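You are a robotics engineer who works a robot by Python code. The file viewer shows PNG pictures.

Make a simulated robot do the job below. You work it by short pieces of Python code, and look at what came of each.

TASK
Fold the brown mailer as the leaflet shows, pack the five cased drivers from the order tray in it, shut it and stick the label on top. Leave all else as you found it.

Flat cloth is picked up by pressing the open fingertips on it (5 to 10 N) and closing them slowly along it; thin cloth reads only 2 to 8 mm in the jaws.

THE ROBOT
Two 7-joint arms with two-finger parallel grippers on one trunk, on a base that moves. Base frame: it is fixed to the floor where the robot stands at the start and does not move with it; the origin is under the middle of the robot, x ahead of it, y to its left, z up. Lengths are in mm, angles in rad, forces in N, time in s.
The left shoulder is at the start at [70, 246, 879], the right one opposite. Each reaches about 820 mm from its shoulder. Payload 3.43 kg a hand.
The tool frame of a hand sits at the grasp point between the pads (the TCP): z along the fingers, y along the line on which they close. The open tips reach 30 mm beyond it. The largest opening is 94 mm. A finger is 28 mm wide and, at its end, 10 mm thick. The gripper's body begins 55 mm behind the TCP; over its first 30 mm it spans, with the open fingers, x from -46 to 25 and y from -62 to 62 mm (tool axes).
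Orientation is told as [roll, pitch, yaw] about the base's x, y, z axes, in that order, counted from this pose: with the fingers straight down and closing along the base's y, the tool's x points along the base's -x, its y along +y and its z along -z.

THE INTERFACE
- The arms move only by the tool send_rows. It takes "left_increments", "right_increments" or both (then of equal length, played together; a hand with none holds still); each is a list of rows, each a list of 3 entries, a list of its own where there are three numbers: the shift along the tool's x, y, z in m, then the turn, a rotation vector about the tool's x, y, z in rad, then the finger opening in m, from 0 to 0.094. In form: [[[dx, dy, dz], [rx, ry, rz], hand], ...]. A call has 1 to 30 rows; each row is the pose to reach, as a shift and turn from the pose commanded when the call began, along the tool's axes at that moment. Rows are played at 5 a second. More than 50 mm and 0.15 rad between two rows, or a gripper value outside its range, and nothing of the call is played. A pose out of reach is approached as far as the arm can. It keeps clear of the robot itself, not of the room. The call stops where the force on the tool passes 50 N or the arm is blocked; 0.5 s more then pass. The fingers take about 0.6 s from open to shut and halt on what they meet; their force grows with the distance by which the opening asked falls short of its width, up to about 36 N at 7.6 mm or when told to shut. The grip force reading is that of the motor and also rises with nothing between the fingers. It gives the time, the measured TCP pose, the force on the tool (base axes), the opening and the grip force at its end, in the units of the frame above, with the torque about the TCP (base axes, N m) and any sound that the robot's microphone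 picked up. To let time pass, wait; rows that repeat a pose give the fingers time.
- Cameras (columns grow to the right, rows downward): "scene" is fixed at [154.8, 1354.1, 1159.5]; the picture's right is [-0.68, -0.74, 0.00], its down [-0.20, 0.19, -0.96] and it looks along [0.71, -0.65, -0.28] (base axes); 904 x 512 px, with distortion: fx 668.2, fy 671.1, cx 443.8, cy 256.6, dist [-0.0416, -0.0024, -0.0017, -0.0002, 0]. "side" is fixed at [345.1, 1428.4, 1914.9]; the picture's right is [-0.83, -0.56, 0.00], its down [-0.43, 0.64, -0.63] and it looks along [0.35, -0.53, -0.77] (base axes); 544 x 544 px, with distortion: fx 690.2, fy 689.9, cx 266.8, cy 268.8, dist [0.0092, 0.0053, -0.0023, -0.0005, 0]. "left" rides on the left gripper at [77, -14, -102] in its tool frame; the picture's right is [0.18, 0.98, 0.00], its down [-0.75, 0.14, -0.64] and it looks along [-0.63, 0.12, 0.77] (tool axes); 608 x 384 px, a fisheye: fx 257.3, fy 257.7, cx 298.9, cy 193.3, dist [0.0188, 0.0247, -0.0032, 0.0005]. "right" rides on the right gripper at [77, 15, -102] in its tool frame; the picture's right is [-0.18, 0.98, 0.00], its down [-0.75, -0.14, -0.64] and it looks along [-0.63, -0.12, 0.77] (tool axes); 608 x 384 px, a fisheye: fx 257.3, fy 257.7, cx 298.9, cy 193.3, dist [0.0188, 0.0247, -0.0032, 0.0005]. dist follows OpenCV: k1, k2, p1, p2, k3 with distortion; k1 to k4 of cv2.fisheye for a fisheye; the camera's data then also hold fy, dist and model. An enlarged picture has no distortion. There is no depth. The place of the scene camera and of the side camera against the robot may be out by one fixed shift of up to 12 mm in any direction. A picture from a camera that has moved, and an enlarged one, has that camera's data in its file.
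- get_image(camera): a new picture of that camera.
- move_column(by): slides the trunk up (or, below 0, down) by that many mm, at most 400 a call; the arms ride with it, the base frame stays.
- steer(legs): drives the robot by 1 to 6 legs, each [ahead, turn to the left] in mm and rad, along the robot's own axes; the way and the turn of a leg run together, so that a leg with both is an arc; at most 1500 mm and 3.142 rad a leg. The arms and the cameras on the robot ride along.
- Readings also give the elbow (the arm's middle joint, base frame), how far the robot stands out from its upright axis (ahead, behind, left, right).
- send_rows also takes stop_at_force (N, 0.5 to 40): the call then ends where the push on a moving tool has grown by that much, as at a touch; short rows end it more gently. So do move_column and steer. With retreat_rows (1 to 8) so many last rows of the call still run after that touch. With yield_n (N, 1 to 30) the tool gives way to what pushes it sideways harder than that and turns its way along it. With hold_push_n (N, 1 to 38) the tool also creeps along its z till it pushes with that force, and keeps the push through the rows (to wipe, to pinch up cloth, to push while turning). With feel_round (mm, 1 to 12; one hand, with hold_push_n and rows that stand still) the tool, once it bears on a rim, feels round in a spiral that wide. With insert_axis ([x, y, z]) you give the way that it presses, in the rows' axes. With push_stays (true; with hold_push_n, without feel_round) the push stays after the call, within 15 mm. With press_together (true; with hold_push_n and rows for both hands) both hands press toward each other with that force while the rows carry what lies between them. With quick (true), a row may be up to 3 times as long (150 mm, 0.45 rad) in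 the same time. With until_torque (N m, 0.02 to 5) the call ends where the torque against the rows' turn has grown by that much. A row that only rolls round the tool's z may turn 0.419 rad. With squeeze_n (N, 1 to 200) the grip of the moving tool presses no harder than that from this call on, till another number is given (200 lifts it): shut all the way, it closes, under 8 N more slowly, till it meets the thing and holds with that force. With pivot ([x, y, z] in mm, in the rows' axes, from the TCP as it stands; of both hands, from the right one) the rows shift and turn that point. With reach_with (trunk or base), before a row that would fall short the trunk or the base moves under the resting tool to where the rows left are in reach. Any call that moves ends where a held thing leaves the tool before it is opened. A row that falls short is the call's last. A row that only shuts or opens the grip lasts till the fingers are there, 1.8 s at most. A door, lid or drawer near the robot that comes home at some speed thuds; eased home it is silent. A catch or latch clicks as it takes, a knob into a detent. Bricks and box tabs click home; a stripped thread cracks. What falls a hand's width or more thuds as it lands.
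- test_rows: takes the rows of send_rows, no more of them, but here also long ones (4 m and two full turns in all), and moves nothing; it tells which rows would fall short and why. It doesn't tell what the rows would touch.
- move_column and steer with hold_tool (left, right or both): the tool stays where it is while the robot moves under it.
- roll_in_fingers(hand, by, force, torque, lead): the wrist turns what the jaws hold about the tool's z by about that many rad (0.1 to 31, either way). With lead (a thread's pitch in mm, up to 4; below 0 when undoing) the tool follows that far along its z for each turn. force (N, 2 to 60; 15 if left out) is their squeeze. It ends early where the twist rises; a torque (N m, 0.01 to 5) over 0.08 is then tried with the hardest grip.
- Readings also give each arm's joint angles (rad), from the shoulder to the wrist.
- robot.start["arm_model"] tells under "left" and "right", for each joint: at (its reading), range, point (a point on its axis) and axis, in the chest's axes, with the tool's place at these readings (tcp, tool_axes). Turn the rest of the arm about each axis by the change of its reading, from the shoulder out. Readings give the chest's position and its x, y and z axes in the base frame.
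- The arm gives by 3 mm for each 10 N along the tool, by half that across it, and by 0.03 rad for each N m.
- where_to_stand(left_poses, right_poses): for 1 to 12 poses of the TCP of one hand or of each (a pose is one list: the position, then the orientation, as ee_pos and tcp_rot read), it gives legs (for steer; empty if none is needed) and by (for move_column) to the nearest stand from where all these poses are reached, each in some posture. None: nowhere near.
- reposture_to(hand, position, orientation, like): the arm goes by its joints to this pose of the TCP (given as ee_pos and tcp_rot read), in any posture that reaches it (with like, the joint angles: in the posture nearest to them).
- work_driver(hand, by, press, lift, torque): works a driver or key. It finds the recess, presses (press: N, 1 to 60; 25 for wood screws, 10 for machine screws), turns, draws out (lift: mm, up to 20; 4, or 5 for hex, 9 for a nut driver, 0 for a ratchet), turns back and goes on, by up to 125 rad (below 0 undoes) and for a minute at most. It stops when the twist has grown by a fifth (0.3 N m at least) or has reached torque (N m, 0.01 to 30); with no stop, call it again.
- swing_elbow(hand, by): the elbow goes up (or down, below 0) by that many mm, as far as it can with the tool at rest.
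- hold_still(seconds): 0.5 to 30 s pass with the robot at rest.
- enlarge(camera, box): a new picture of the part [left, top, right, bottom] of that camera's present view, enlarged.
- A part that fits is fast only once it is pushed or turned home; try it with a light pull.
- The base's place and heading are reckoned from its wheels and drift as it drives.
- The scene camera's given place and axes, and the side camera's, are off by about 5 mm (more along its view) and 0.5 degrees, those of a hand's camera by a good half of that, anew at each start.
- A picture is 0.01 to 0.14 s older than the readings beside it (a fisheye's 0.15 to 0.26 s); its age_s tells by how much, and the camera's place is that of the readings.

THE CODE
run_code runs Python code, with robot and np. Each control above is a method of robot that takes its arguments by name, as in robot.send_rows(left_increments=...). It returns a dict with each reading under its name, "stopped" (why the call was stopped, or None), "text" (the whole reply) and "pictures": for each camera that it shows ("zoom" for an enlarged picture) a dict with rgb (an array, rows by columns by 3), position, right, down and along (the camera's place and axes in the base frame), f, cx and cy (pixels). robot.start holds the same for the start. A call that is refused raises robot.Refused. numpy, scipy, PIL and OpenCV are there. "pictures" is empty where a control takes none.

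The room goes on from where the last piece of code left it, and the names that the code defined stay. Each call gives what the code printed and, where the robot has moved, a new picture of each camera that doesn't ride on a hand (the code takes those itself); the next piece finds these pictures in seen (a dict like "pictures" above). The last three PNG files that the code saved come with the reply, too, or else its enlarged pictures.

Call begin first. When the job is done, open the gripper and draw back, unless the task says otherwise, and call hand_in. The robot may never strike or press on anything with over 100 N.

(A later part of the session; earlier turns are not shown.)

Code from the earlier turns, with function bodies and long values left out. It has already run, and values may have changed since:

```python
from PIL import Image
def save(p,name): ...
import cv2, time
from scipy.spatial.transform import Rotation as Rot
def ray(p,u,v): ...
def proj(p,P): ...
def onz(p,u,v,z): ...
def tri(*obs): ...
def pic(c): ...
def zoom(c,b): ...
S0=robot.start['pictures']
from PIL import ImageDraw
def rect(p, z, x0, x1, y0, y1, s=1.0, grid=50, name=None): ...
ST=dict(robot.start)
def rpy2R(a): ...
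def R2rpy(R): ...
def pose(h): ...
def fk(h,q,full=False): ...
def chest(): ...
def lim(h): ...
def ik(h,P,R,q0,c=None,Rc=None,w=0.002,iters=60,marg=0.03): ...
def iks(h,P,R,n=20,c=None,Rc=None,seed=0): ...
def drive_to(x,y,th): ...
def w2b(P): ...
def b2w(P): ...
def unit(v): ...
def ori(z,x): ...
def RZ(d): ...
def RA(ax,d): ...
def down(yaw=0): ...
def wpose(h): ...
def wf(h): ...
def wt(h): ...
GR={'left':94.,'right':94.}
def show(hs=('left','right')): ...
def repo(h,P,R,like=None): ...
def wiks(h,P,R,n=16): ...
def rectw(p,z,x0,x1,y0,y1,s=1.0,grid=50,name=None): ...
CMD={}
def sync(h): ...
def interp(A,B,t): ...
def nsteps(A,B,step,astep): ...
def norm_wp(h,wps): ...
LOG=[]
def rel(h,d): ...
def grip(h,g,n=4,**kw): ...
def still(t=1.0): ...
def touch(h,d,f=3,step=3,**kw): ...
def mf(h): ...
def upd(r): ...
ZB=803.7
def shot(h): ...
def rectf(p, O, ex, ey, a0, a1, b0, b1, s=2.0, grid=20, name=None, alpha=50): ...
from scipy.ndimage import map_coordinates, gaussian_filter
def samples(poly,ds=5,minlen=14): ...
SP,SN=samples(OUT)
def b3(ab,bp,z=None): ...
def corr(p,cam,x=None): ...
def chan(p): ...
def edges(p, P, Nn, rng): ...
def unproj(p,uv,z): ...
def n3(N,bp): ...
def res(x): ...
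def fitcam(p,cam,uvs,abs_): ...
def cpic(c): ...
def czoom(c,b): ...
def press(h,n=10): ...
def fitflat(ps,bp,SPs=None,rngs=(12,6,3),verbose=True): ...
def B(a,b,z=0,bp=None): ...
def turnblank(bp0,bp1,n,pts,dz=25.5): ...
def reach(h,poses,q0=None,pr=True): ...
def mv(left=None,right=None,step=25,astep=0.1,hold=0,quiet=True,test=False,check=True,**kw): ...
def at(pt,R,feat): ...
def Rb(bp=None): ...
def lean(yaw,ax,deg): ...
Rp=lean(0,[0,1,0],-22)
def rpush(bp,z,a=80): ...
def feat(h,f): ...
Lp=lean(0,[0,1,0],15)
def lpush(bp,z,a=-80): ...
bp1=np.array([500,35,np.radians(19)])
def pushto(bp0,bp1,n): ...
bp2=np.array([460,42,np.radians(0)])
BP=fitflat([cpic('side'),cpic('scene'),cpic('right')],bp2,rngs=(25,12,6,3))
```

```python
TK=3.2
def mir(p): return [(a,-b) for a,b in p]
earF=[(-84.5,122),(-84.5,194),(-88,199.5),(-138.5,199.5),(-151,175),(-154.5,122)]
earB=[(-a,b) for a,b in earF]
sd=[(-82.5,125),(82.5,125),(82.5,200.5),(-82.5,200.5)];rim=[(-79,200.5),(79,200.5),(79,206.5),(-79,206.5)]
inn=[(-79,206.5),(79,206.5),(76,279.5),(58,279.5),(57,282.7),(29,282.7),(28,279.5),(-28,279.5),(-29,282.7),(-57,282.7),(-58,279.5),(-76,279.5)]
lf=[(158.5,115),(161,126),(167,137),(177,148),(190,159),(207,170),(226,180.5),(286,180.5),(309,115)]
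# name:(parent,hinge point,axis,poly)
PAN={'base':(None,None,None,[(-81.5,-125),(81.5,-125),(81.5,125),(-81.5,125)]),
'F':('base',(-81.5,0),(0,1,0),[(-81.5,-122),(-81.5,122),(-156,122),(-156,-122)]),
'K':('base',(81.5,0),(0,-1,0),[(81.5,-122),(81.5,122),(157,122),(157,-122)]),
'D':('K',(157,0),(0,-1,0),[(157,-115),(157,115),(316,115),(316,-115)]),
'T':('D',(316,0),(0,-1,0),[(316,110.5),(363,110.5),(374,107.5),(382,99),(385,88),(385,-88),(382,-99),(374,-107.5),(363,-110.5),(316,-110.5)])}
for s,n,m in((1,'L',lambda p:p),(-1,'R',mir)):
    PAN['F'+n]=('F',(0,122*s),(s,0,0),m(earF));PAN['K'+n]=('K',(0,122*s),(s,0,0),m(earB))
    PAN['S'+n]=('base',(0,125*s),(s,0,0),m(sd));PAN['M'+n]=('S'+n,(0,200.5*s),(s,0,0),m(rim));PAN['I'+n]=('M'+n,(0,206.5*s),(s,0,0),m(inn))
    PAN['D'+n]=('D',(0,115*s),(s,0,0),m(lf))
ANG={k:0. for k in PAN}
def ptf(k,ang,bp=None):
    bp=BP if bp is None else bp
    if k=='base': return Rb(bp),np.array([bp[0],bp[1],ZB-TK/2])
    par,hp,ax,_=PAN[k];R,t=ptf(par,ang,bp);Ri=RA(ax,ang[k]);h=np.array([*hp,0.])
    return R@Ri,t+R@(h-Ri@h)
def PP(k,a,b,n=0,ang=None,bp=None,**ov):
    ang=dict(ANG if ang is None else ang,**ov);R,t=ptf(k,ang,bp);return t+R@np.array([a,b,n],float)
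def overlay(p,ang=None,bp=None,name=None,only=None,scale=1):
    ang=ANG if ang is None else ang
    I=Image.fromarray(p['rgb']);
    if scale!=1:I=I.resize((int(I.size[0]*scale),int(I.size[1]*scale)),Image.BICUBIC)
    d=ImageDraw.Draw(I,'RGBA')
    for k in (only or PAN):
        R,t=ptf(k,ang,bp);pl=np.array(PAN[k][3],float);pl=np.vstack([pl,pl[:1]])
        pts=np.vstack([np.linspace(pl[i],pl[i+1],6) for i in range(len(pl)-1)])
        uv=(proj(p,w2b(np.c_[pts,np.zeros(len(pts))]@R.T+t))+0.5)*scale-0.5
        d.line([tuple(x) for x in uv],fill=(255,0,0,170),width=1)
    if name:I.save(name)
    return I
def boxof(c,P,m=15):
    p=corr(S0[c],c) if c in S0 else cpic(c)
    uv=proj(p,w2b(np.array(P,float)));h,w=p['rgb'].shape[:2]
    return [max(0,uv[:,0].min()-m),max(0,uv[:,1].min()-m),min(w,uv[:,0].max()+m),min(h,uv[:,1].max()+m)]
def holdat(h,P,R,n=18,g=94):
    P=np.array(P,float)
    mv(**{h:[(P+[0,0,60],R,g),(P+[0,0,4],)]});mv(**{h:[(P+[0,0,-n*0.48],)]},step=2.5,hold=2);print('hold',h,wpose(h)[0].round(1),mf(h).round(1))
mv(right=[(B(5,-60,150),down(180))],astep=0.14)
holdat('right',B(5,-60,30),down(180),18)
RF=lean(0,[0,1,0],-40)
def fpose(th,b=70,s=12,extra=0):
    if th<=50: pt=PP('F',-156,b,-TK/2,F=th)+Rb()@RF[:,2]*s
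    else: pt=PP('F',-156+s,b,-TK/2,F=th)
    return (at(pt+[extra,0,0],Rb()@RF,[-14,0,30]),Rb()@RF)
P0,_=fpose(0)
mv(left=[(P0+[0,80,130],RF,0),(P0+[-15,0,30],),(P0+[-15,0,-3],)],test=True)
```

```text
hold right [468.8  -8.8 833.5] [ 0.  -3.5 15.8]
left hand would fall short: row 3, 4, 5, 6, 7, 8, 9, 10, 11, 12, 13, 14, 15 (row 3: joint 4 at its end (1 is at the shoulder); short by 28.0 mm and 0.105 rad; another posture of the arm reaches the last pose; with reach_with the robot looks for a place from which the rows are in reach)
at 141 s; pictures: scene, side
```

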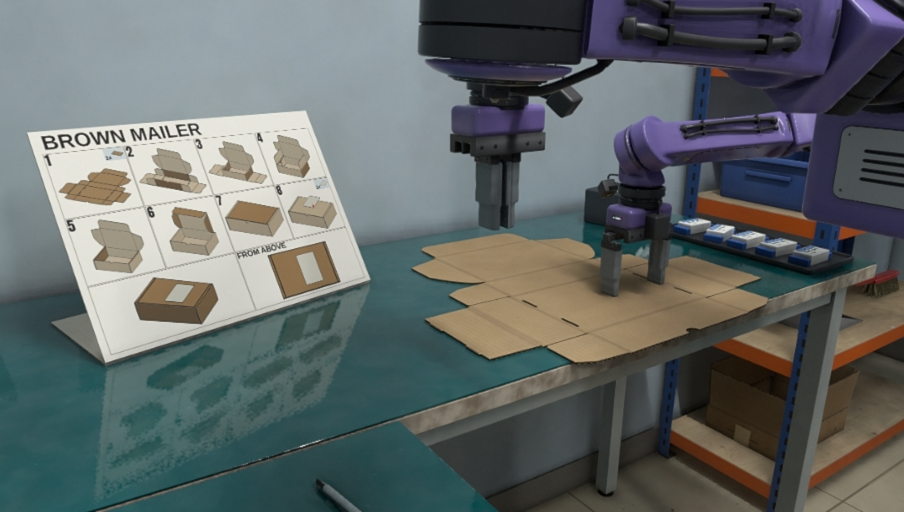

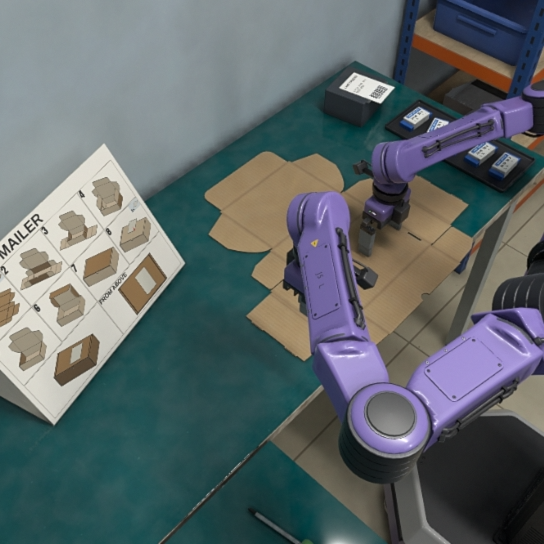

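```python
mv(right=[rel('right',[0,0,20])])
def column(by,ht='both'):
    r=upd(robot.move_column(by=by,**({'hold_tool':ht} if ht else {})));print('column',r['stopped'],ST['chest position']);sync('left');sync('right')
column(60)
RF=lean(0,[0,1,0],-35)
def fpose(th,b=60,s=12,extra=0):
    if th<=55: pt=PP('F',-156,b,-TK/2,F=th)+Rb()@RF[:,2]*s
    else: pt=PP('F',-156+s,b,-TK/2,F=th)
    return (at(pt+[extra,0,0],Rb()@RF,[-14,0,30]),Rb()@RF)
P0,_=fpose(0);print(P0)
mv(right=[(B(5,-70,45),down(180))])
mv(left=[([320,170,890],down(0),0),(P0+[-15,0,50],RF),(P0+[-15,0,-3],)],test=True)
```

```text
column None [250.1, 557.1, 1229.4]
[283.88  110.943 807.215]
every row is in reach
at 144 s; pictures: scene, side
```

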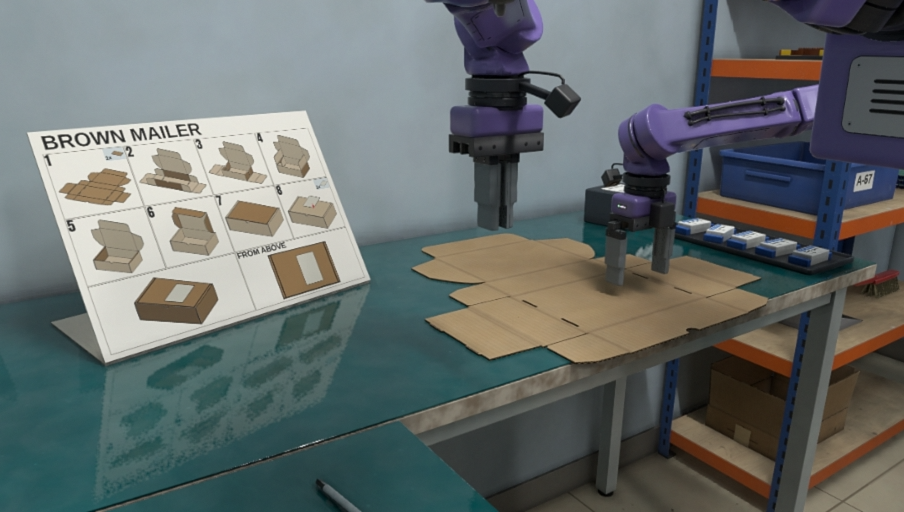

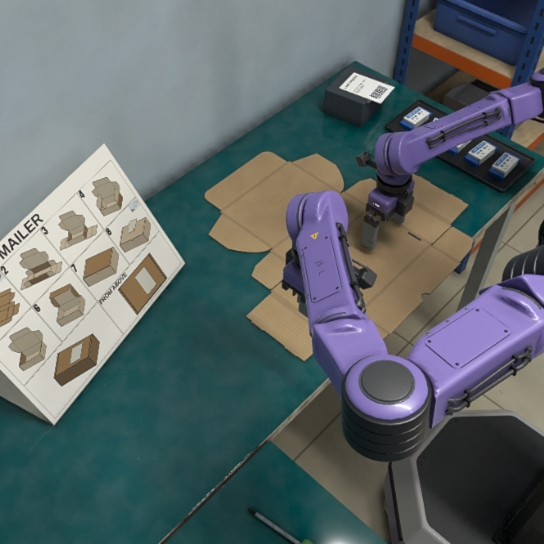

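```python
mv(left=[([320,170,890],down(0),0),(P0+[-15,0,50],RF),(P0+[-15,0,-3],)])
mv(right=[B(5,-70,33)]);mv(right=[B(5,-70,21)],step=2.5,hold=2);print(mf('right'))
mv(left=[P0+[-4,0,-3]],step=4,hold=4);f0=mf('left');print('free',f0)
for th in(0,4,8,15,22,30,40):
    mv(left=[fpose(th,extra=1)],step=3,hold=4);print(th,(mf('left')-f0).round(2),feat('left',[-14,0,30]).round(1))
ANG['F']=40
overlay(czoom('scene',[500,240,790,390]),name='a.png');overlay(cpic('right'),name='b.png',scale=1.5)
```

```text
[-0.888 -1.964 13.81 ]
free [0.118 0.081 0.   ]
0 [-2.02 -0.3  -0.71] [313.3 111.2 791.2]
4 [-2.4  -0.86 -1.19] [312.3 111.5 794.4]
8 [-1.54 -0.55 -1.98] [314.3 112.4 800.1]
15 [-3.27  0.98 -2.87] [312.8 111.5 808.5]
22 [-4.66  1.79 -3.37] [318.2 111.2 818.8]
30 [-3.36  1.19 -3.2 ] [321.  111.3 826.3]
40 [-2.7   0.02 -3.53] [328.  112.3 838.9]
at 163 s; pictures: scene, side, a.png, b.png
```

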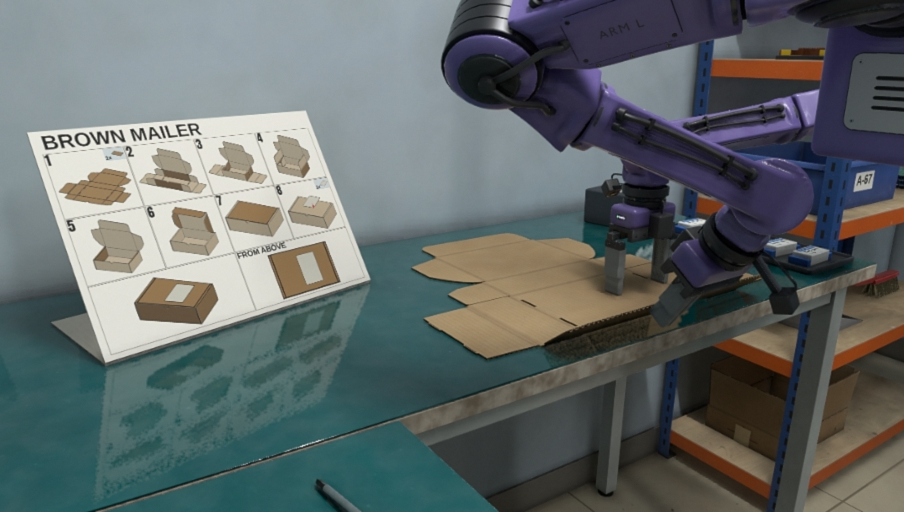

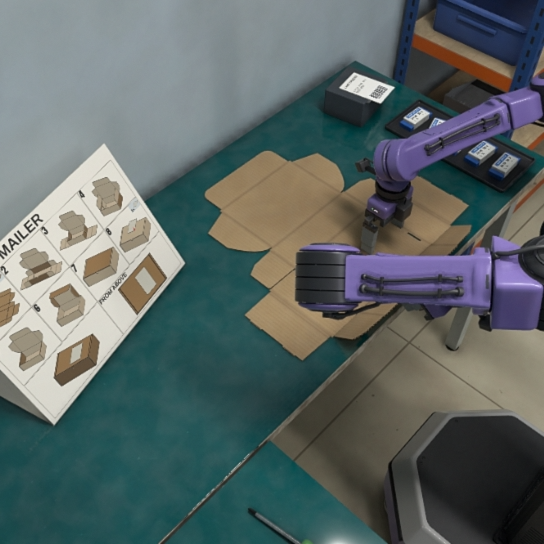

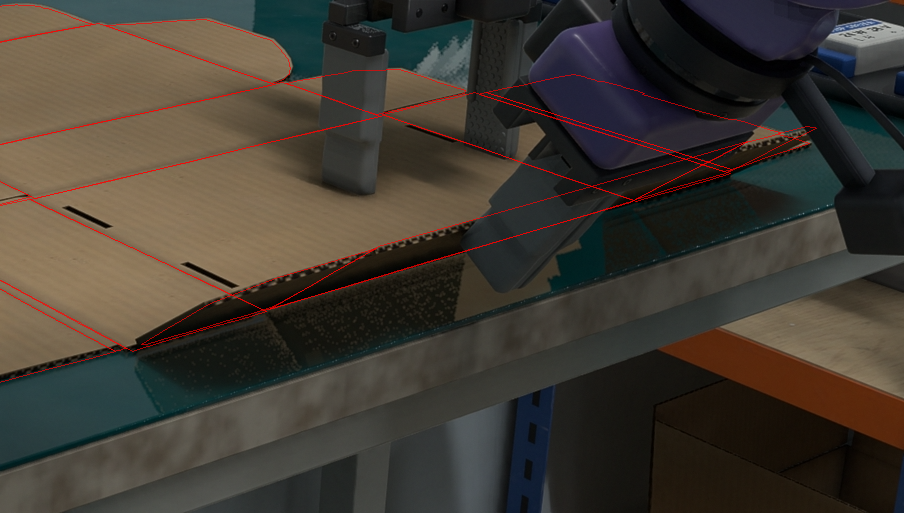

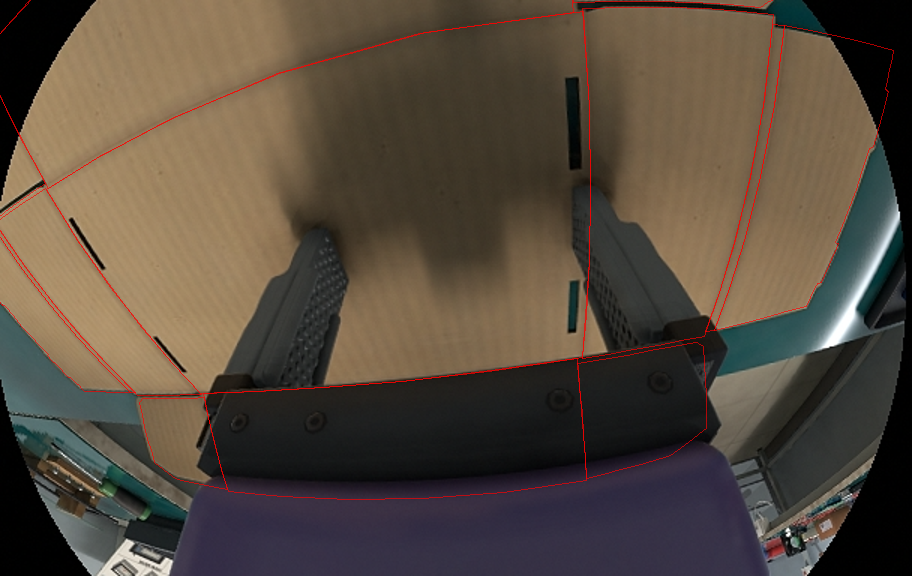

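```python
def nrm(k,**ov): return ptf(k,dict(ANG,**ov))[0][:,2]
for th in(55,70,80,90):
    mv(left=[fpose(t) for t in np.linspace(th-10,th,3)],step=5,hold=4);print(th,(mf('left')-f0).round(2),((mf('left')-f0)@nrm('F',F=th)).round(2))
for th in(85,80,75,70,65,60,55):
    mv(left=[fpose(th)],step=5,hold=4);print(th,(mf('left')-f0).round(2),((mf('left')-f0)@nrm('F',F=th)).round(2))
mv(left=[rel('left',[-15,0,0])],hold=4)
ANG['F']=68
overlay(czoom('scene',[500,240,790,390]),name='a.png')
```

```text
55 [-3.88 -0.61 -1.18] -3.86
70 [-4.3  -0.17 -1.84] -4.67
80 [-3.99 -0.02 -0.87] -4.08
90 [-3.71 -0.11 -0.4 ] -3.71
85 [-2.75 -0.35  0.38] -2.71
80 [-1.98  0.25 -0.59] -2.05
75 [-1.37  0.2  -0.48] -1.45
70 [-1.06  0.11 -0.58] -1.2
65 [-0.72 -0.55 -0.38] -0.81
60 [-0.12 -0.11 -0.34] -0.28
55 [ 0.07 -0.12  0.35] 0.26
at 182 s; pictures: scene, side, a.png
```

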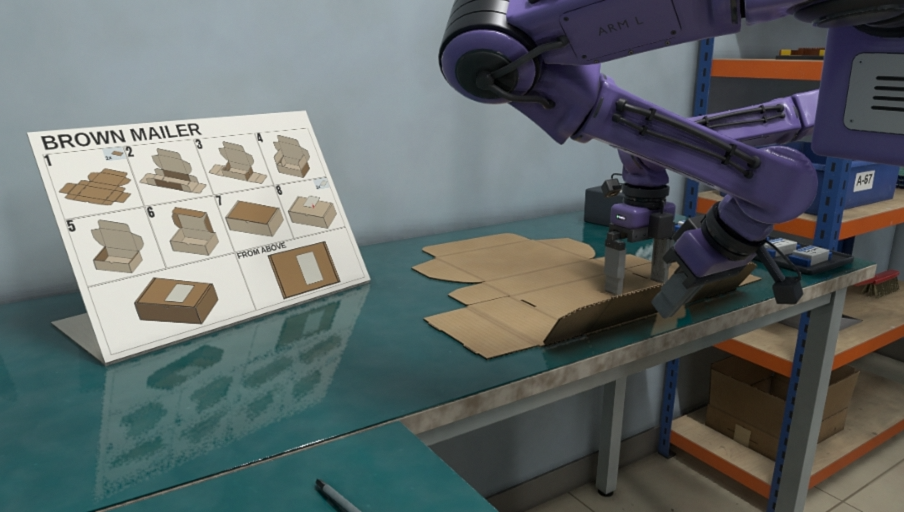

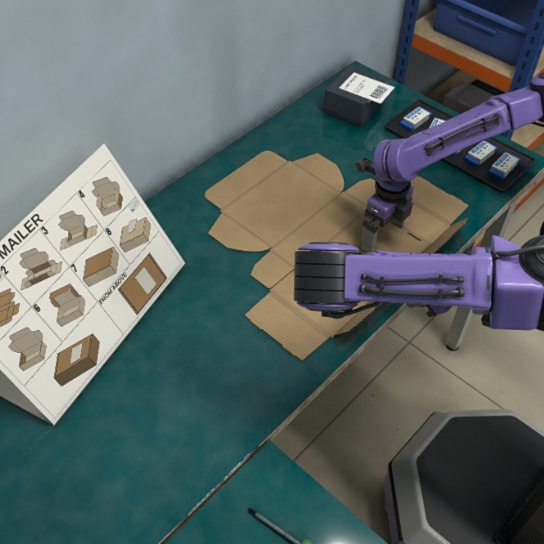

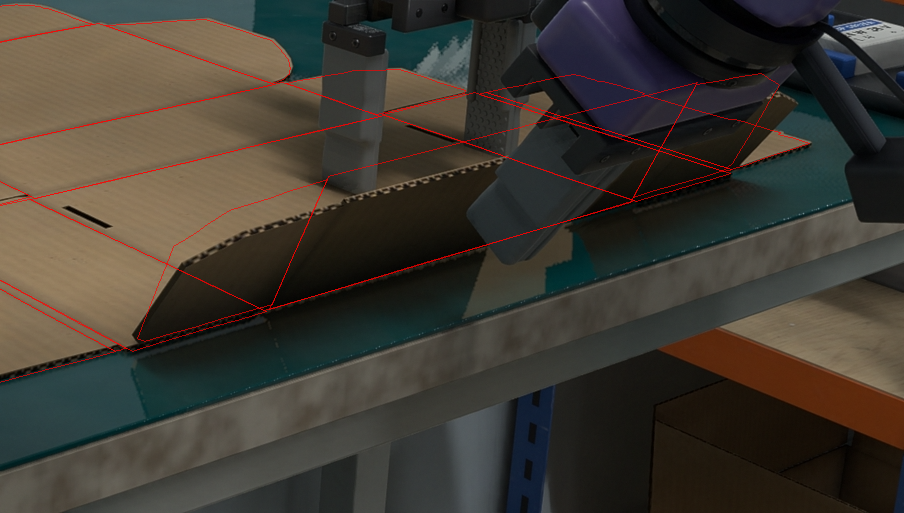

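```python
def desc(k):
    out=[k]
    for n,v in PAN.items():
        if v[0]==k: out+=desc(n)
    return out
def freeedges(k):
    pl=np.array(PAN[k][3],float);S=[];D_=[]
    for i in range(len(pl)):
        a,b=pl[i],pl[(i+1)%len(pl)];l=np.linalg.norm(b-a)
        hp,ax=PAN[k][1],PAN[k][2]
        if hp is not None:
            j=0 if ax[1] else 1
            if abs(a[j]-hp[j])<.1 and abs(b[j]-hp[j])<.1: continue
        for t in np.arange(1,l,2.):S.append(a+(b-a)*t/l);D_.append((b-a)/l)
    return np.c_[S,np.zeros(len(S))],np.c_[D_,np.zeros(len(S))]
FE={k:freeedges(k) for k in PAN}
def gradim(p,s=1.2):
    if ('g',s) not in p:
        im=np.log(p['rgb'].astype(np.float32)+12)
        p[('g',s)]=[(gaussian_filter(im[...,c],s,order=(0,1)),gaussian_filter(im[...,c],s,order=(1,0))) for c in(0,2)]
    return p[('g',s)]
def score(ps,ks,ang,bp=None,s=1.5):
    tot=0
    for p in ps:
        G=gradim(p,s)
        for k in ks:
            R,t=ptf(k,ang,bp);S,D_=FE[k];best=0
            for n in(-TK/2,TK/2):
                X=(S+[0,0,n])@R.T+t
                uv=proj(p,w2b(X));d=proj(p,w2b(X+D_@R.T))-uv;d/=np.linalg.norm(d,axis=1)[:,None]+1e-9
                v=0
                for gx,gy in G:
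                    a=map_coordinates(gx,[uv[:,1],uv[:,0]],order=1);b=map_coordinates(gy,[uv[:,1],uv[:,0]],order=1)
                    v=v+np.abs(-a*d[:,1]+b*d[:,0])-0.5*np.abs(a*d[:,0]+b*d[:,1])
                tot+=np.minimum(v,0.15).sum()
    return tot
def fitang(ps,k,lo,hi,ks=None,st=1.0,setit=True):
    ks=ks or [k];A=np.arange(lo,hi+.01,st);sc=np.array([score(ps,ks,dict(ANG,**{k:a})) for a in A]);a=A[sc.argmax()]
    print(k,'=',a,'score',round(sc.max(),1),'median',round(np.median(sc),1))
    if setit:ANG[k]=float(a)
    return a
SB=[500,240,790,390]
p=czoom('scene',SB);fitang([p],'F',40,80,['F','FL','FR'],0.5)
still(20)
p=czoom('scene',SB);fitang([p],'F',40,80,['F','FL','FR'],0.5);overlay(p,name='a.png')
```

```text
F = 57.5 score 41.0 median 26.1
F = 57.0 score 41.5 median 26.6
at 202 s; pictures: scene, side, a.png
```

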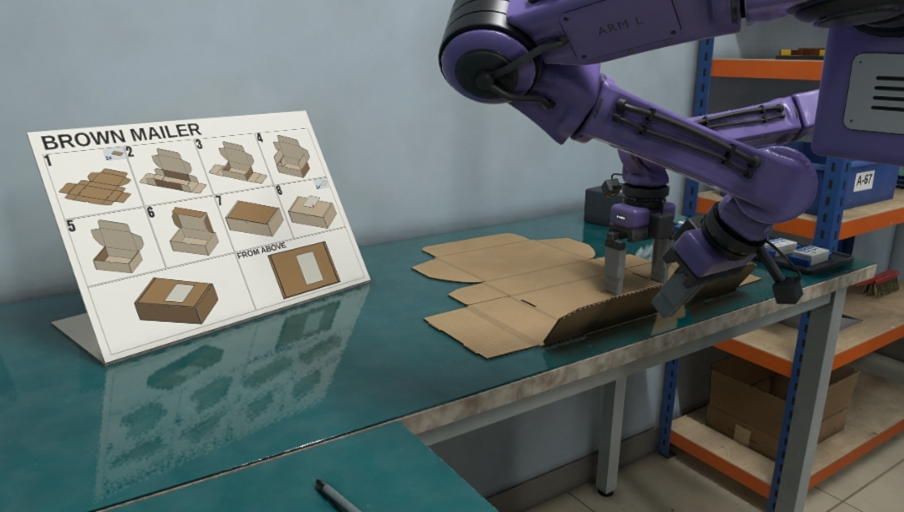

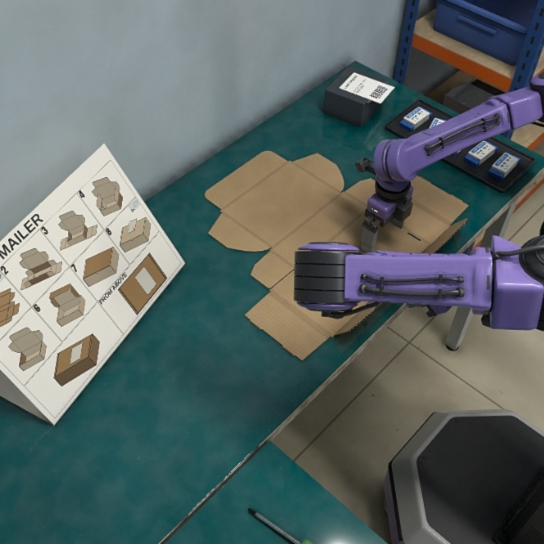

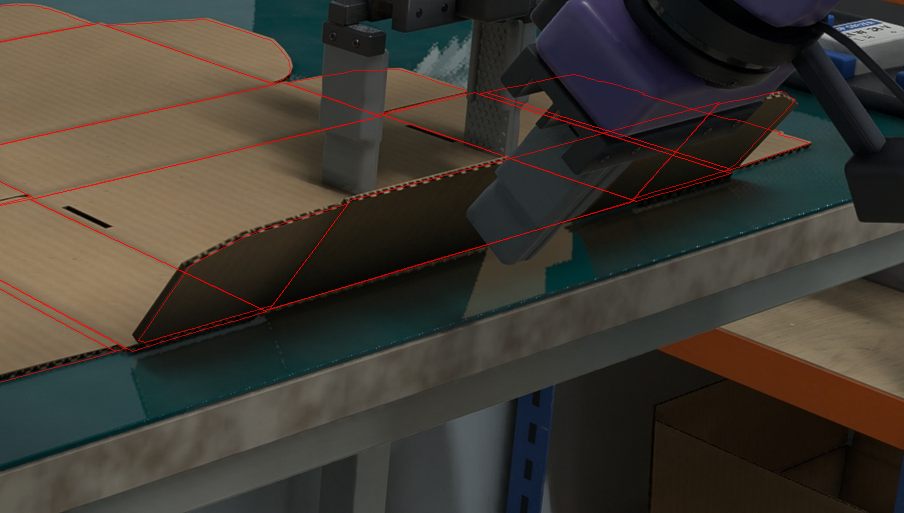

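```python
mv(left=[fpose(t) for t in np.arange(56,126,5.75)],step=8,hold=4);print((mf('left')-f0).round(2))
p=czoom('scene',SB);fitang([p],'F',110,135,['F','FL','FR'],0.5)
mv(left=[fpose(t) for t in np.arange(120,64,-8)],step=10,hold=4)
p=czoom('scene',SB);fitang([p],'F',60,110,['F','FL','FR'],0.5);overlay(p,name='a.png')
```

```text
[-3.18 -0.86  2.24]
F = 127.0 score 48.6 median 42.7
F = 82.0 score 58.0 median 22.0
at 208 s; pictures: scene, side, a.png
```

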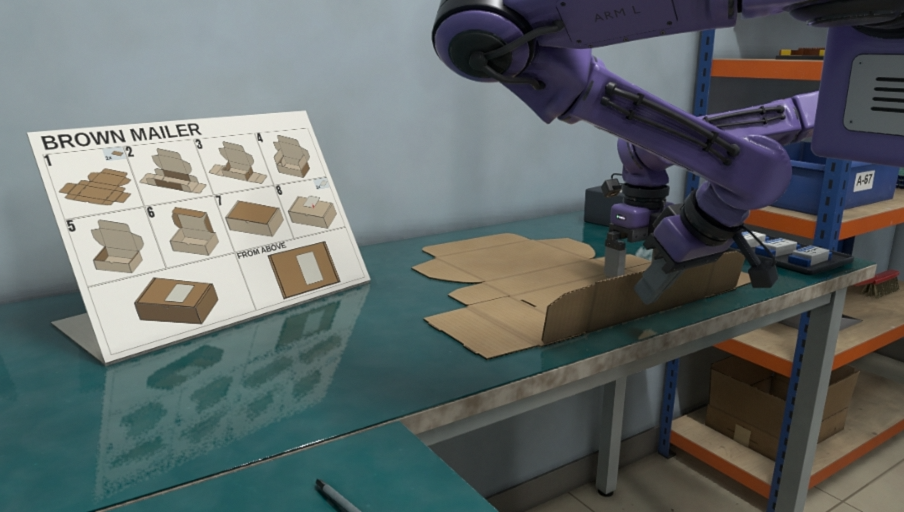

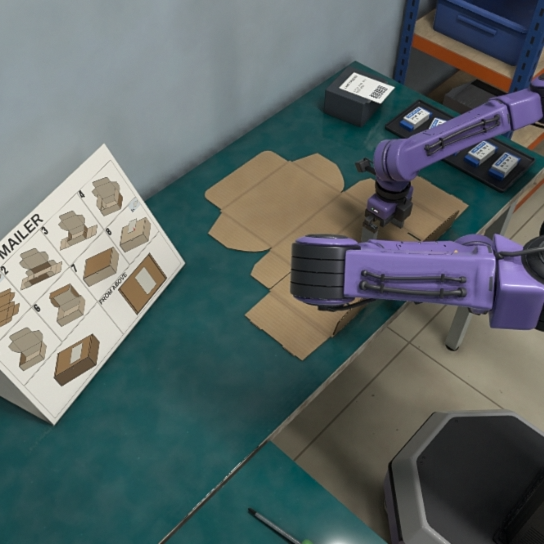

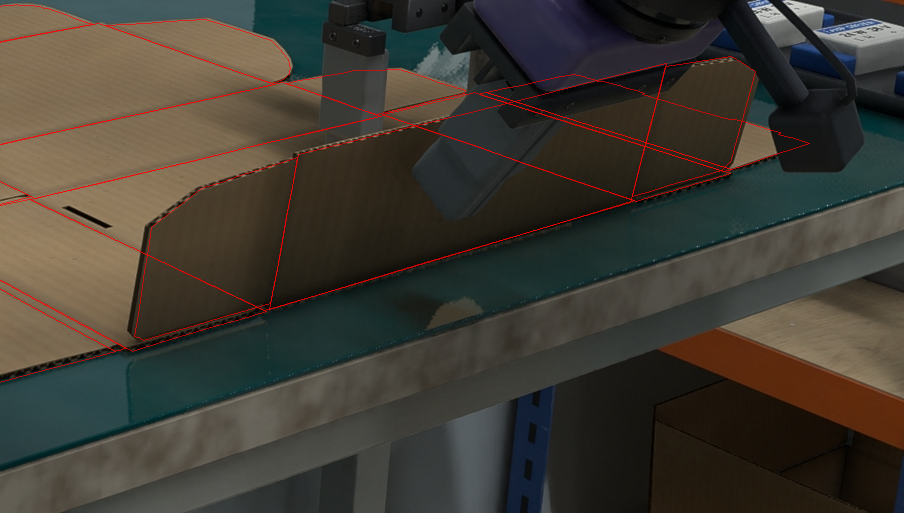

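```python
mv(left=[fpose(t) for t in np.linspace(76,138,11)],step=8,hold=4);print((mf('left')-f0).round(2))
mv(left=[fpose(t) for t in np.arange(130,72,-8)],step=10,hold=4)
p=czoom('scene',SB);fitang([p],'F',70,110,['F','FL','FR'],0.5);overlay(p,name='a.png')
```

```text
[-2.16 -0.94  5.37]
F = 96.0 score 41.3 median 26.5
at 213 s; pictures: scene, side, a.png
```

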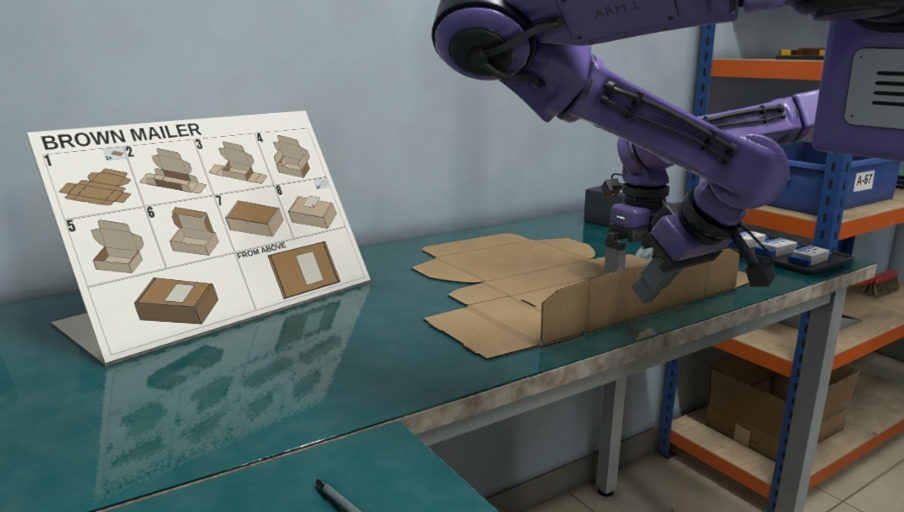

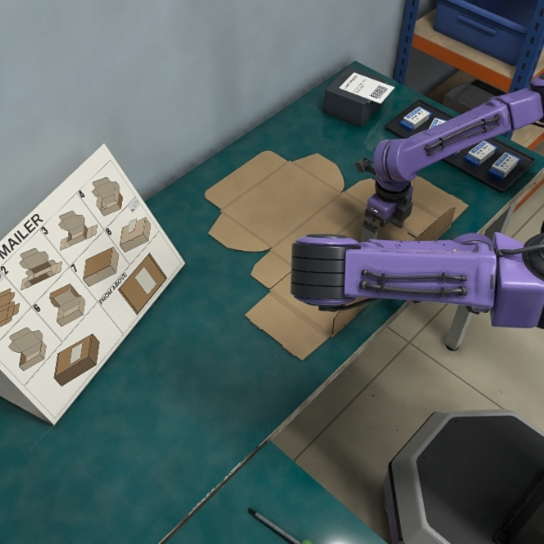

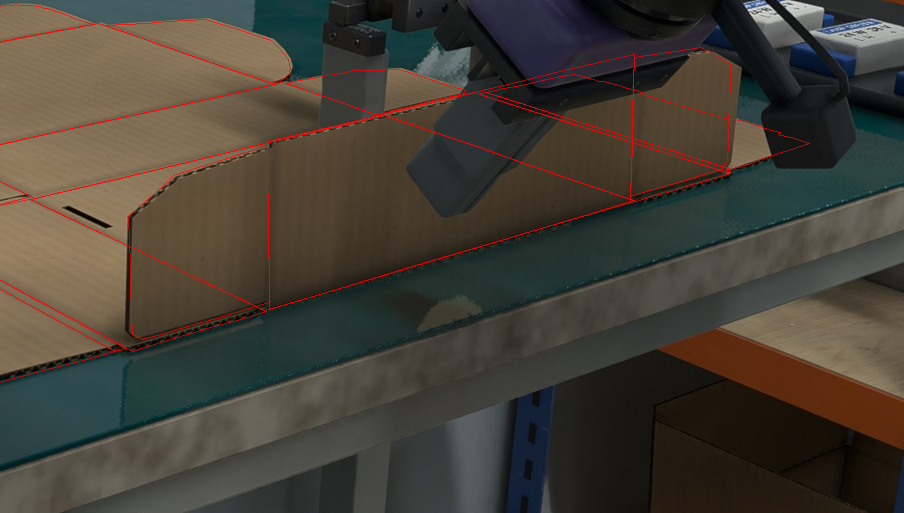

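```python
mv(left=[rel('left',[-15,30,10]),([330,260,920],down(0))])
mv(right=[rel('right',[0,0,20])]);sync('right')
mv(right=[(B(-45,0,38),down(180))])
SPb=(SP[SP[:,0]>-80],SN[SP[:,0]>-80])
BP=fitflat([cpic('side'),cpic('scene')],BP,SPb,rngs=(8,4,3))
p=czoom('scene',SB);fitang([p],'F',70,110,['F','FL','FR'],0.5)
mv(right=[([398-81.5+1.6+15,BP[1],ZB+38],)],step=6,hold=2);print(mf('right'))
mv(right=[rel('right',[20,0,5]),([480,-60,980],)]);
BP=fitflat([cpic('side'),cpic('scene')],[400,BP[1],BP[2]],SPb,rngs=(15,8,4,3))
SB=[470,220,830,400]
p=czoom('scene',SB);fitang([p],'F',70,110,['F','FL','FR'],0.5);overlay(p,name='a.png')
```

```text
Traceback (most recent call last):
  File "code35", line 2, in <module>
    mv(left=[rel('left',[-15,30,10]),([330,260,920],down(0))])
    ~~^^^^^^^^^^^^^^^^^^^^^^^^^^^^^^^^^^^^^^^^^^^^^^^^^^^^^^^^
  File "code25", line 22, in mv
    if 'short by' in r['text'] or 'fall short' in r['text'] and 'no row' not in r['text'].lower(): raise RuntimeError('TEST: '+r['text'])
                                                                                                   ^^^^^^^^^^^^^^^^^^^^^^^^^^^^^^^^^^^^^^
RuntimeError: TEST: left hand would fall short: row 4 (row 4: joint 4 at its end (1 is at the shoulder); short by 18.0 mm and 0.087 rad; another posture of the arm reaches the last pose; with reach_with the robot looks for a place from which the rows are in reach)
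at 213 s; pictures: scene, side
```

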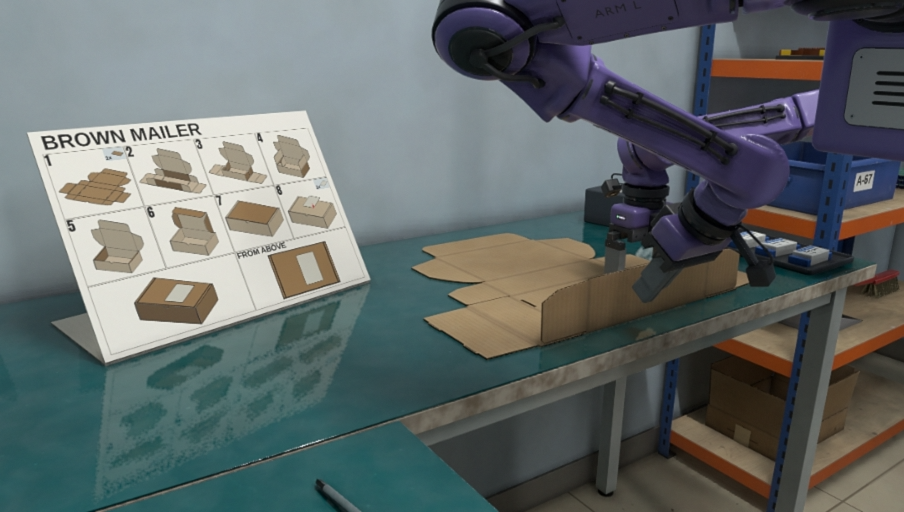

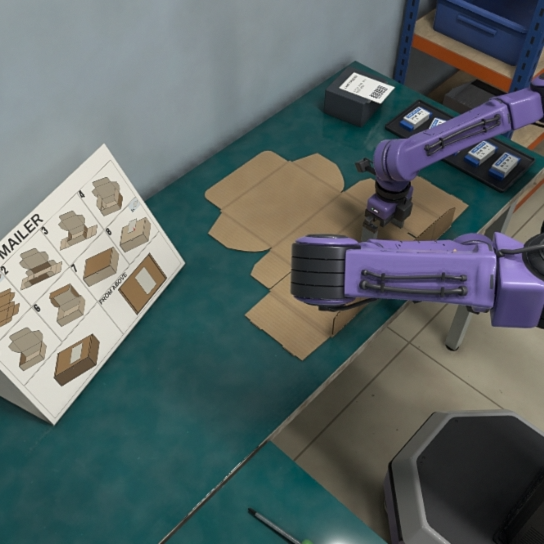

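```python
mv(left=[rel('left',[-25,0,-15]),P0+[-15,0,25],P0+[-15,0,-3]])
mv(right=[rel('right',[0,0,20])]);sync('right')
mv(right=[(B(-45,0,38),down(180))])
SPb=(SP[SP[:,0]>-80],SN[SP[:,0]>-80])
BP=fitflat([cpic('side'),cpic('scene')],BP,SPb,rngs=(8,4,3))
p=czoom('scene',SB);fitang([p],'F',70,110,['F','FL','FR'],0.5)
mv(right=[([398-81.5+1.6+15,BP[1],ZB+38],)],step=6,hold=2);print(mf('right'))
mv(right=[rel('right',[20,0,5]),([480,-60,980],)]);
BP=fitflat([cpic('side'),cpic('scene')],[400,BP[1],BP[2]],SPb,rngs=(15,8,4,3))
SB=[470,220,830,400]
p=czoom('scene',SB);fitang([p],'F',70,110,['F','FL','FR'],0.5);overlay(p,name='a.png')
```

```text
blank [463.2  52.6] -0.35 n 298 med 0.29
F = 94.0 score 49.7 median 23.6
[ 0.686 -0.22  -0.17 ]
blank [401.5  52.4] 0.01 n 313 med 0.29
F = 86.0 score 44.9 median 21.4
at 223 s; pictures: scene, side, a.png
```

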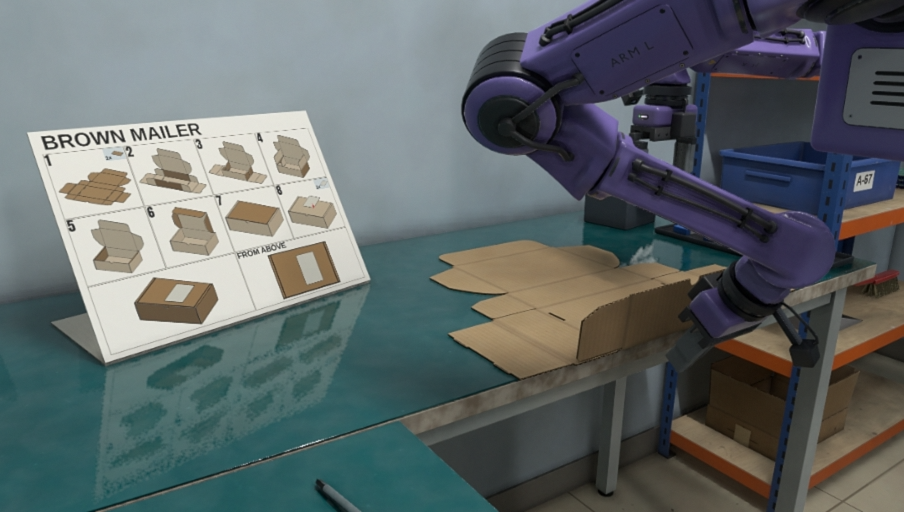

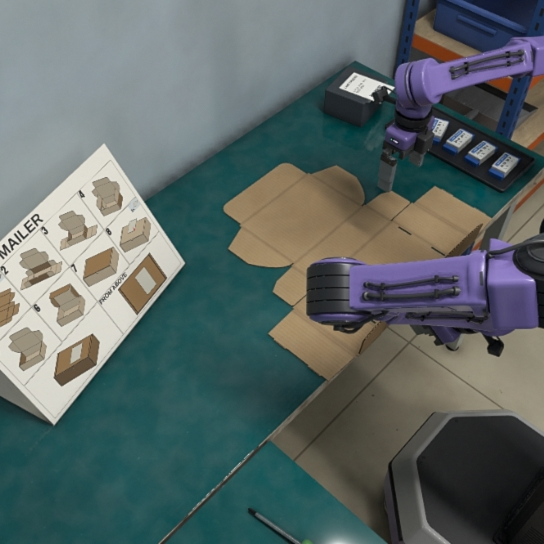

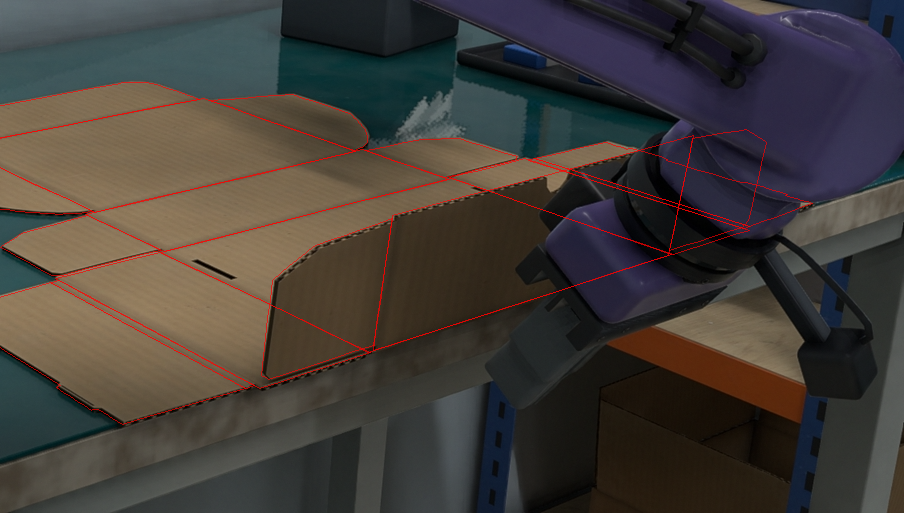

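```python
RH=RA([0,1,0],10)@RA([1,0,0],48)@down(180);print(RH[:,2],RH[:,0])
def lowest(R,g=0):
    c=np.array([[x,y,30] for x in(-14,14) for y in(-(g/2+10),g/2+10)]);return c[np.argmin((c@R.T)[:,2])]
fH=lowest(RH);print(fH)
def tpose(th,b=25,s=8):
    h=PP('base',81.5,b);Rr=RA(Rb()[:,1],th)
    if th<=55: pt=h+Rr@(PP('base',-83,b,-TK/2)-h)+RF[:,2]*s
    else: pt=h+Rr@(PP('base',-83+s,b,-TK/2)-h)
    return (at(pt,RF,[-14,0,30]),RF)
mv(right=[(at(B(111,-80,110),RH,fH),RH,0),(at(B(111,-80,-5),RH,fH),)],test=True)
mv(left=[tpose(0)[0]+[-10,0,0]]+[tpose(t) for t in range(0,76,5)],test=True)
```

```text
[-0.116  0.743 -0.659] [ 0.985 -0.    -0.174]
[14. 10. 30.]
every row is in reach
every row is in reach
at 223 s; pictures: scene, side
```

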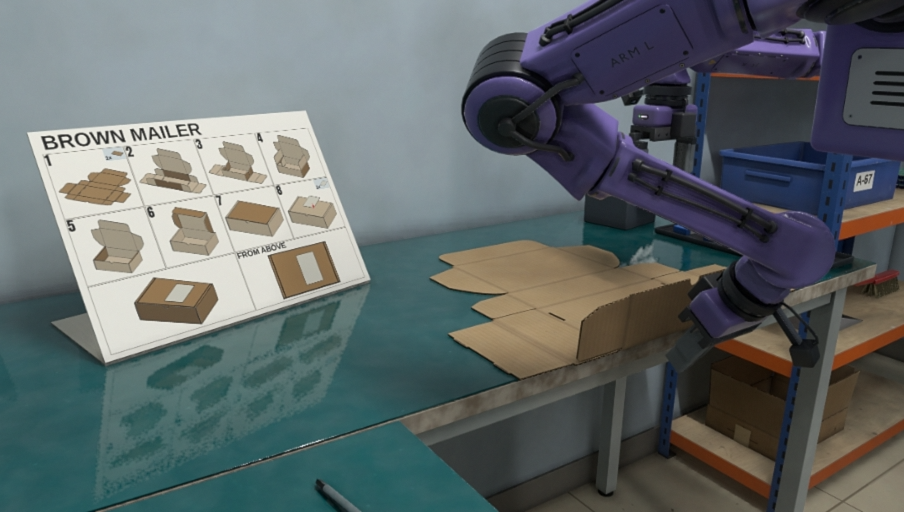

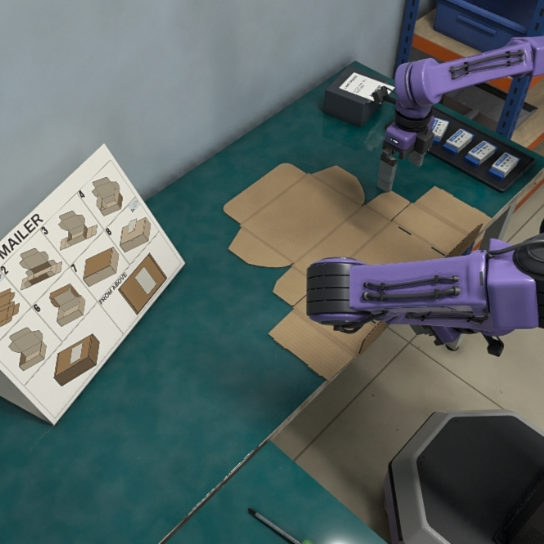

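```python
from scipy.spatial import cKDTree
from matplotlib.path import Path as MPath
```

```text
Traceback (most recent call last):
  File "code38", line 3, in <module>
    from matplotlib.path import Path as MPath
ModuleNotFoundError: No module named 'matplotlib'
at 223 s; pictures: none, as the robot has not moved
```

```python
from scipy.spatial import cKDTree
def boxpts(x0,x1,y0,y1,z0,z1,d=4):
    g=lambda a,b:np.linspace(a,b,max(2,int(abs(b-a)/d)+1))
    X,Y,Z=np.meshgrid(g(x0,x1),g(y0,y1),g(z0,z1),indexing='ij');m=np.zeros(X.shape,bool)
    m[0]=m[-1]=True;m[:,0]=m[:,-1]=True;m[:,:,0]=m[:,:,-1]=True
    return np.c_[X[m],Y[m],Z[m]]
def cylpts(r,z0,z1,d=6):
    t,z=np.meshgrid(np.linspace(0,2*np.pi,int(2*np.pi*r/d)),np.linspace(z0,z1,int(abs(z1-z0)/d)+1));return np.c_[r*np.cos(t.ravel()),r*np.sin(t.ravel()),z.ravel()]
def handpts(h,g):
    y=g/2;cy=-14 if h=='left' else 15;parts={}
    parts['tip']=np.vstack([boxpts(-14,14,s*y,s*(y+10),0,30,2) for s in(1,-1)])
    parts['fing']=np.vstack([boxpts(-17,17,s*y,s*(y+14),-55,0,3) for s in(1,-1)])
    parts['body']=np.vstack([boxpts(-25,25,-62,62,-75,-55),boxpts(-46,26,-62,62,-108,-75),cylpts(40,-140,-108)])
    parts['cam']=np.vstack([boxpts(65,105,cy-20,cy+20,-132,-90,5),boxpts(35,70,cy-8,cy+8,-135,-110,5)])
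    parts['wrist']=cylpts(52,-245,-140,9)
    return parts
def panpts(k):
    pl=np.array(PAN[k][3],np.float32);A,Bb=np.meshgrid(np.arange(pl[:,0].min(),pl[:,0].max(),2.),np.arange(pl[:,1].min(),pl[:,1].max(),2.))
    P=np.c_[A.ravel(),Bb.ravel()];m=np.array([cv2.pointPolygonTest(pl,(float(a),float(b)),False)>=0 for a,b in P])
    E=np.vstack([np.linspace(pl[i],pl[(i+1)%len(pl)],int(np.linalg.norm(pl[i]-pl[(i+1)%len(pl)])/1.5)+2) for i in range(len(pl))])
    P=np.vstack([P[m],E]);return cKDTree(np.c_[P,np.zeros(len(P))])
PT={k:panpts(k) for k in PAN}
def clear(h,pose_,g,ang=None,thr=12,tf=None,other=None,tag=''):
    ang=ANG if ang is None else ang;P,R=pose_[:2];out=[];allp=[]
    for n,pts in handpts(h,g).items():
        X=pts@R.T+P;allp.append(X)
        m=X[:,0]>327
        if m.any() and X[m,2].min()-800<thr:out.append(f'{n}-table {X[m,2].min()-800:.0f}')
        for k in PAN:
            Rk,t=ptf(k,ang)
            if tf is not None:Rk,t=tf(k,Rk,t)
            d=PT[k].query((X-t)@Rk,distance_upper_bound=thr+2)[0].min()-TK/2
            if d<thr:out.append(f'{n}-{k} {d:.0f}')
    if other is not None:
        oh,(Po,Ro),go=other;Y=np.vstack(list(handpts(oh,go).values()))@Ro.T+Po
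        out.append(f'hands {cKDTree(Y).query(np.vstack(allp))[0].min():.0f}')
    print(tag,h,', '.join(out))
def tipped(th):
    h=PP('base',81.5,0);Rr=RA(Rb()[:,1],th)
    return lambda k,R,t:(R,t) if k in desc('K') else (Rr@R,h+Rr@(t-h))
RH=RA([0,1,0],5)@RA([1,0,0],48)@down(180);fH=lowest(RH);HP=(at(B(136,-80,0),RH,fH),RH)
for th in(0,30,60,70,75,80):
    clear('right',HP,0,tf=tipped(th),tag=th,other=('left',tpose(th),0));clear('left',tpose(th),0,tf=tipped(th),tag=th)
```

```text
0 right tip-table 4, tip-K 0, hands 207
0 left tip-base 1, tip-F 1, fing-F 9
30 right tip-table 4, tip-K 0, hands 194
30 left tip-base 1, tip-F 1
60 right tip-table 4, tip-K 0, hands 151
60 left tip-base 0, tip-F 1
70 right tip-table 4, tip-K 0, body-SR 9, body-MR 11, hands 140
70 left tip-base 0, tip-F 2
75 right tip-table 4, tip-K 0, body-SR 6, body-MR 8, body-IR 10, wrist-FR 5, hands 134
75 left tip-base 0, tip-F 2
80 right tip-table 4, tip-K 0, body-SR 3, body-MR 4, body-IR 6, wrist-FR -0, hands 129
80 left tip-base 0, tip-F 3
at 223 s; pictures: none, as the robot has not moved
```

```python
def pressdown(h,n,maxd=22):
    d=0
    for i in range(8):
        f=mf(h)[2]
        if f>n-2 or d>=maxd:break
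        s=min(4.0,max(1.0,(n-max(f,0))*0.4));d+=s
        mv(**{h:[rel(h,[0,0,-s])]},step=2,hold=2)
    print('pressed',h,round(d,1),mf(h).round(1))
mv(right=[(HP[0]+[0,0,110],RH,0),(HP[0]+[0,0,4],)]);pressdown('right',20);print(feat('right',fH))
mv(left=[tpose(0)[0]+[-10,0,-2]],step=10,hold=3);f0=mf('left')
for th in(0,3,8,15,22,30):
    mv(left=[(tpose(th)[0]+[1,0,0],)],step=4,hold=3);print(th,(mf('left')-f0).round(2),mf('right').round(1))
save(czoom('scene',[420,170,830,400]),'a.png')
```

```text
pressed right 17.1 [-7.6 -2.2 19.9]
[535.58  -27.341 799.713]
0 [-0.04  0.04  0.12] [-7.9 -2.5 20. ]
3 [-0.78 -0.58 -0.6 ] [-7.6 -2.2 20. ]
8 [-2.1   1.02 -0.79] [-7.2 -2.2 20.1]
15 [-2.76  1.28 -0.48] [-6.6 -2.4 19.5]
22 [-2.04  0.25 -1.28] [-6.6 -2.  19.8]
30 [-2.2  -0.37 -1.33] [-6.  -2.6 20.2]
at 243 s; pictures: scene, side, a.png
```

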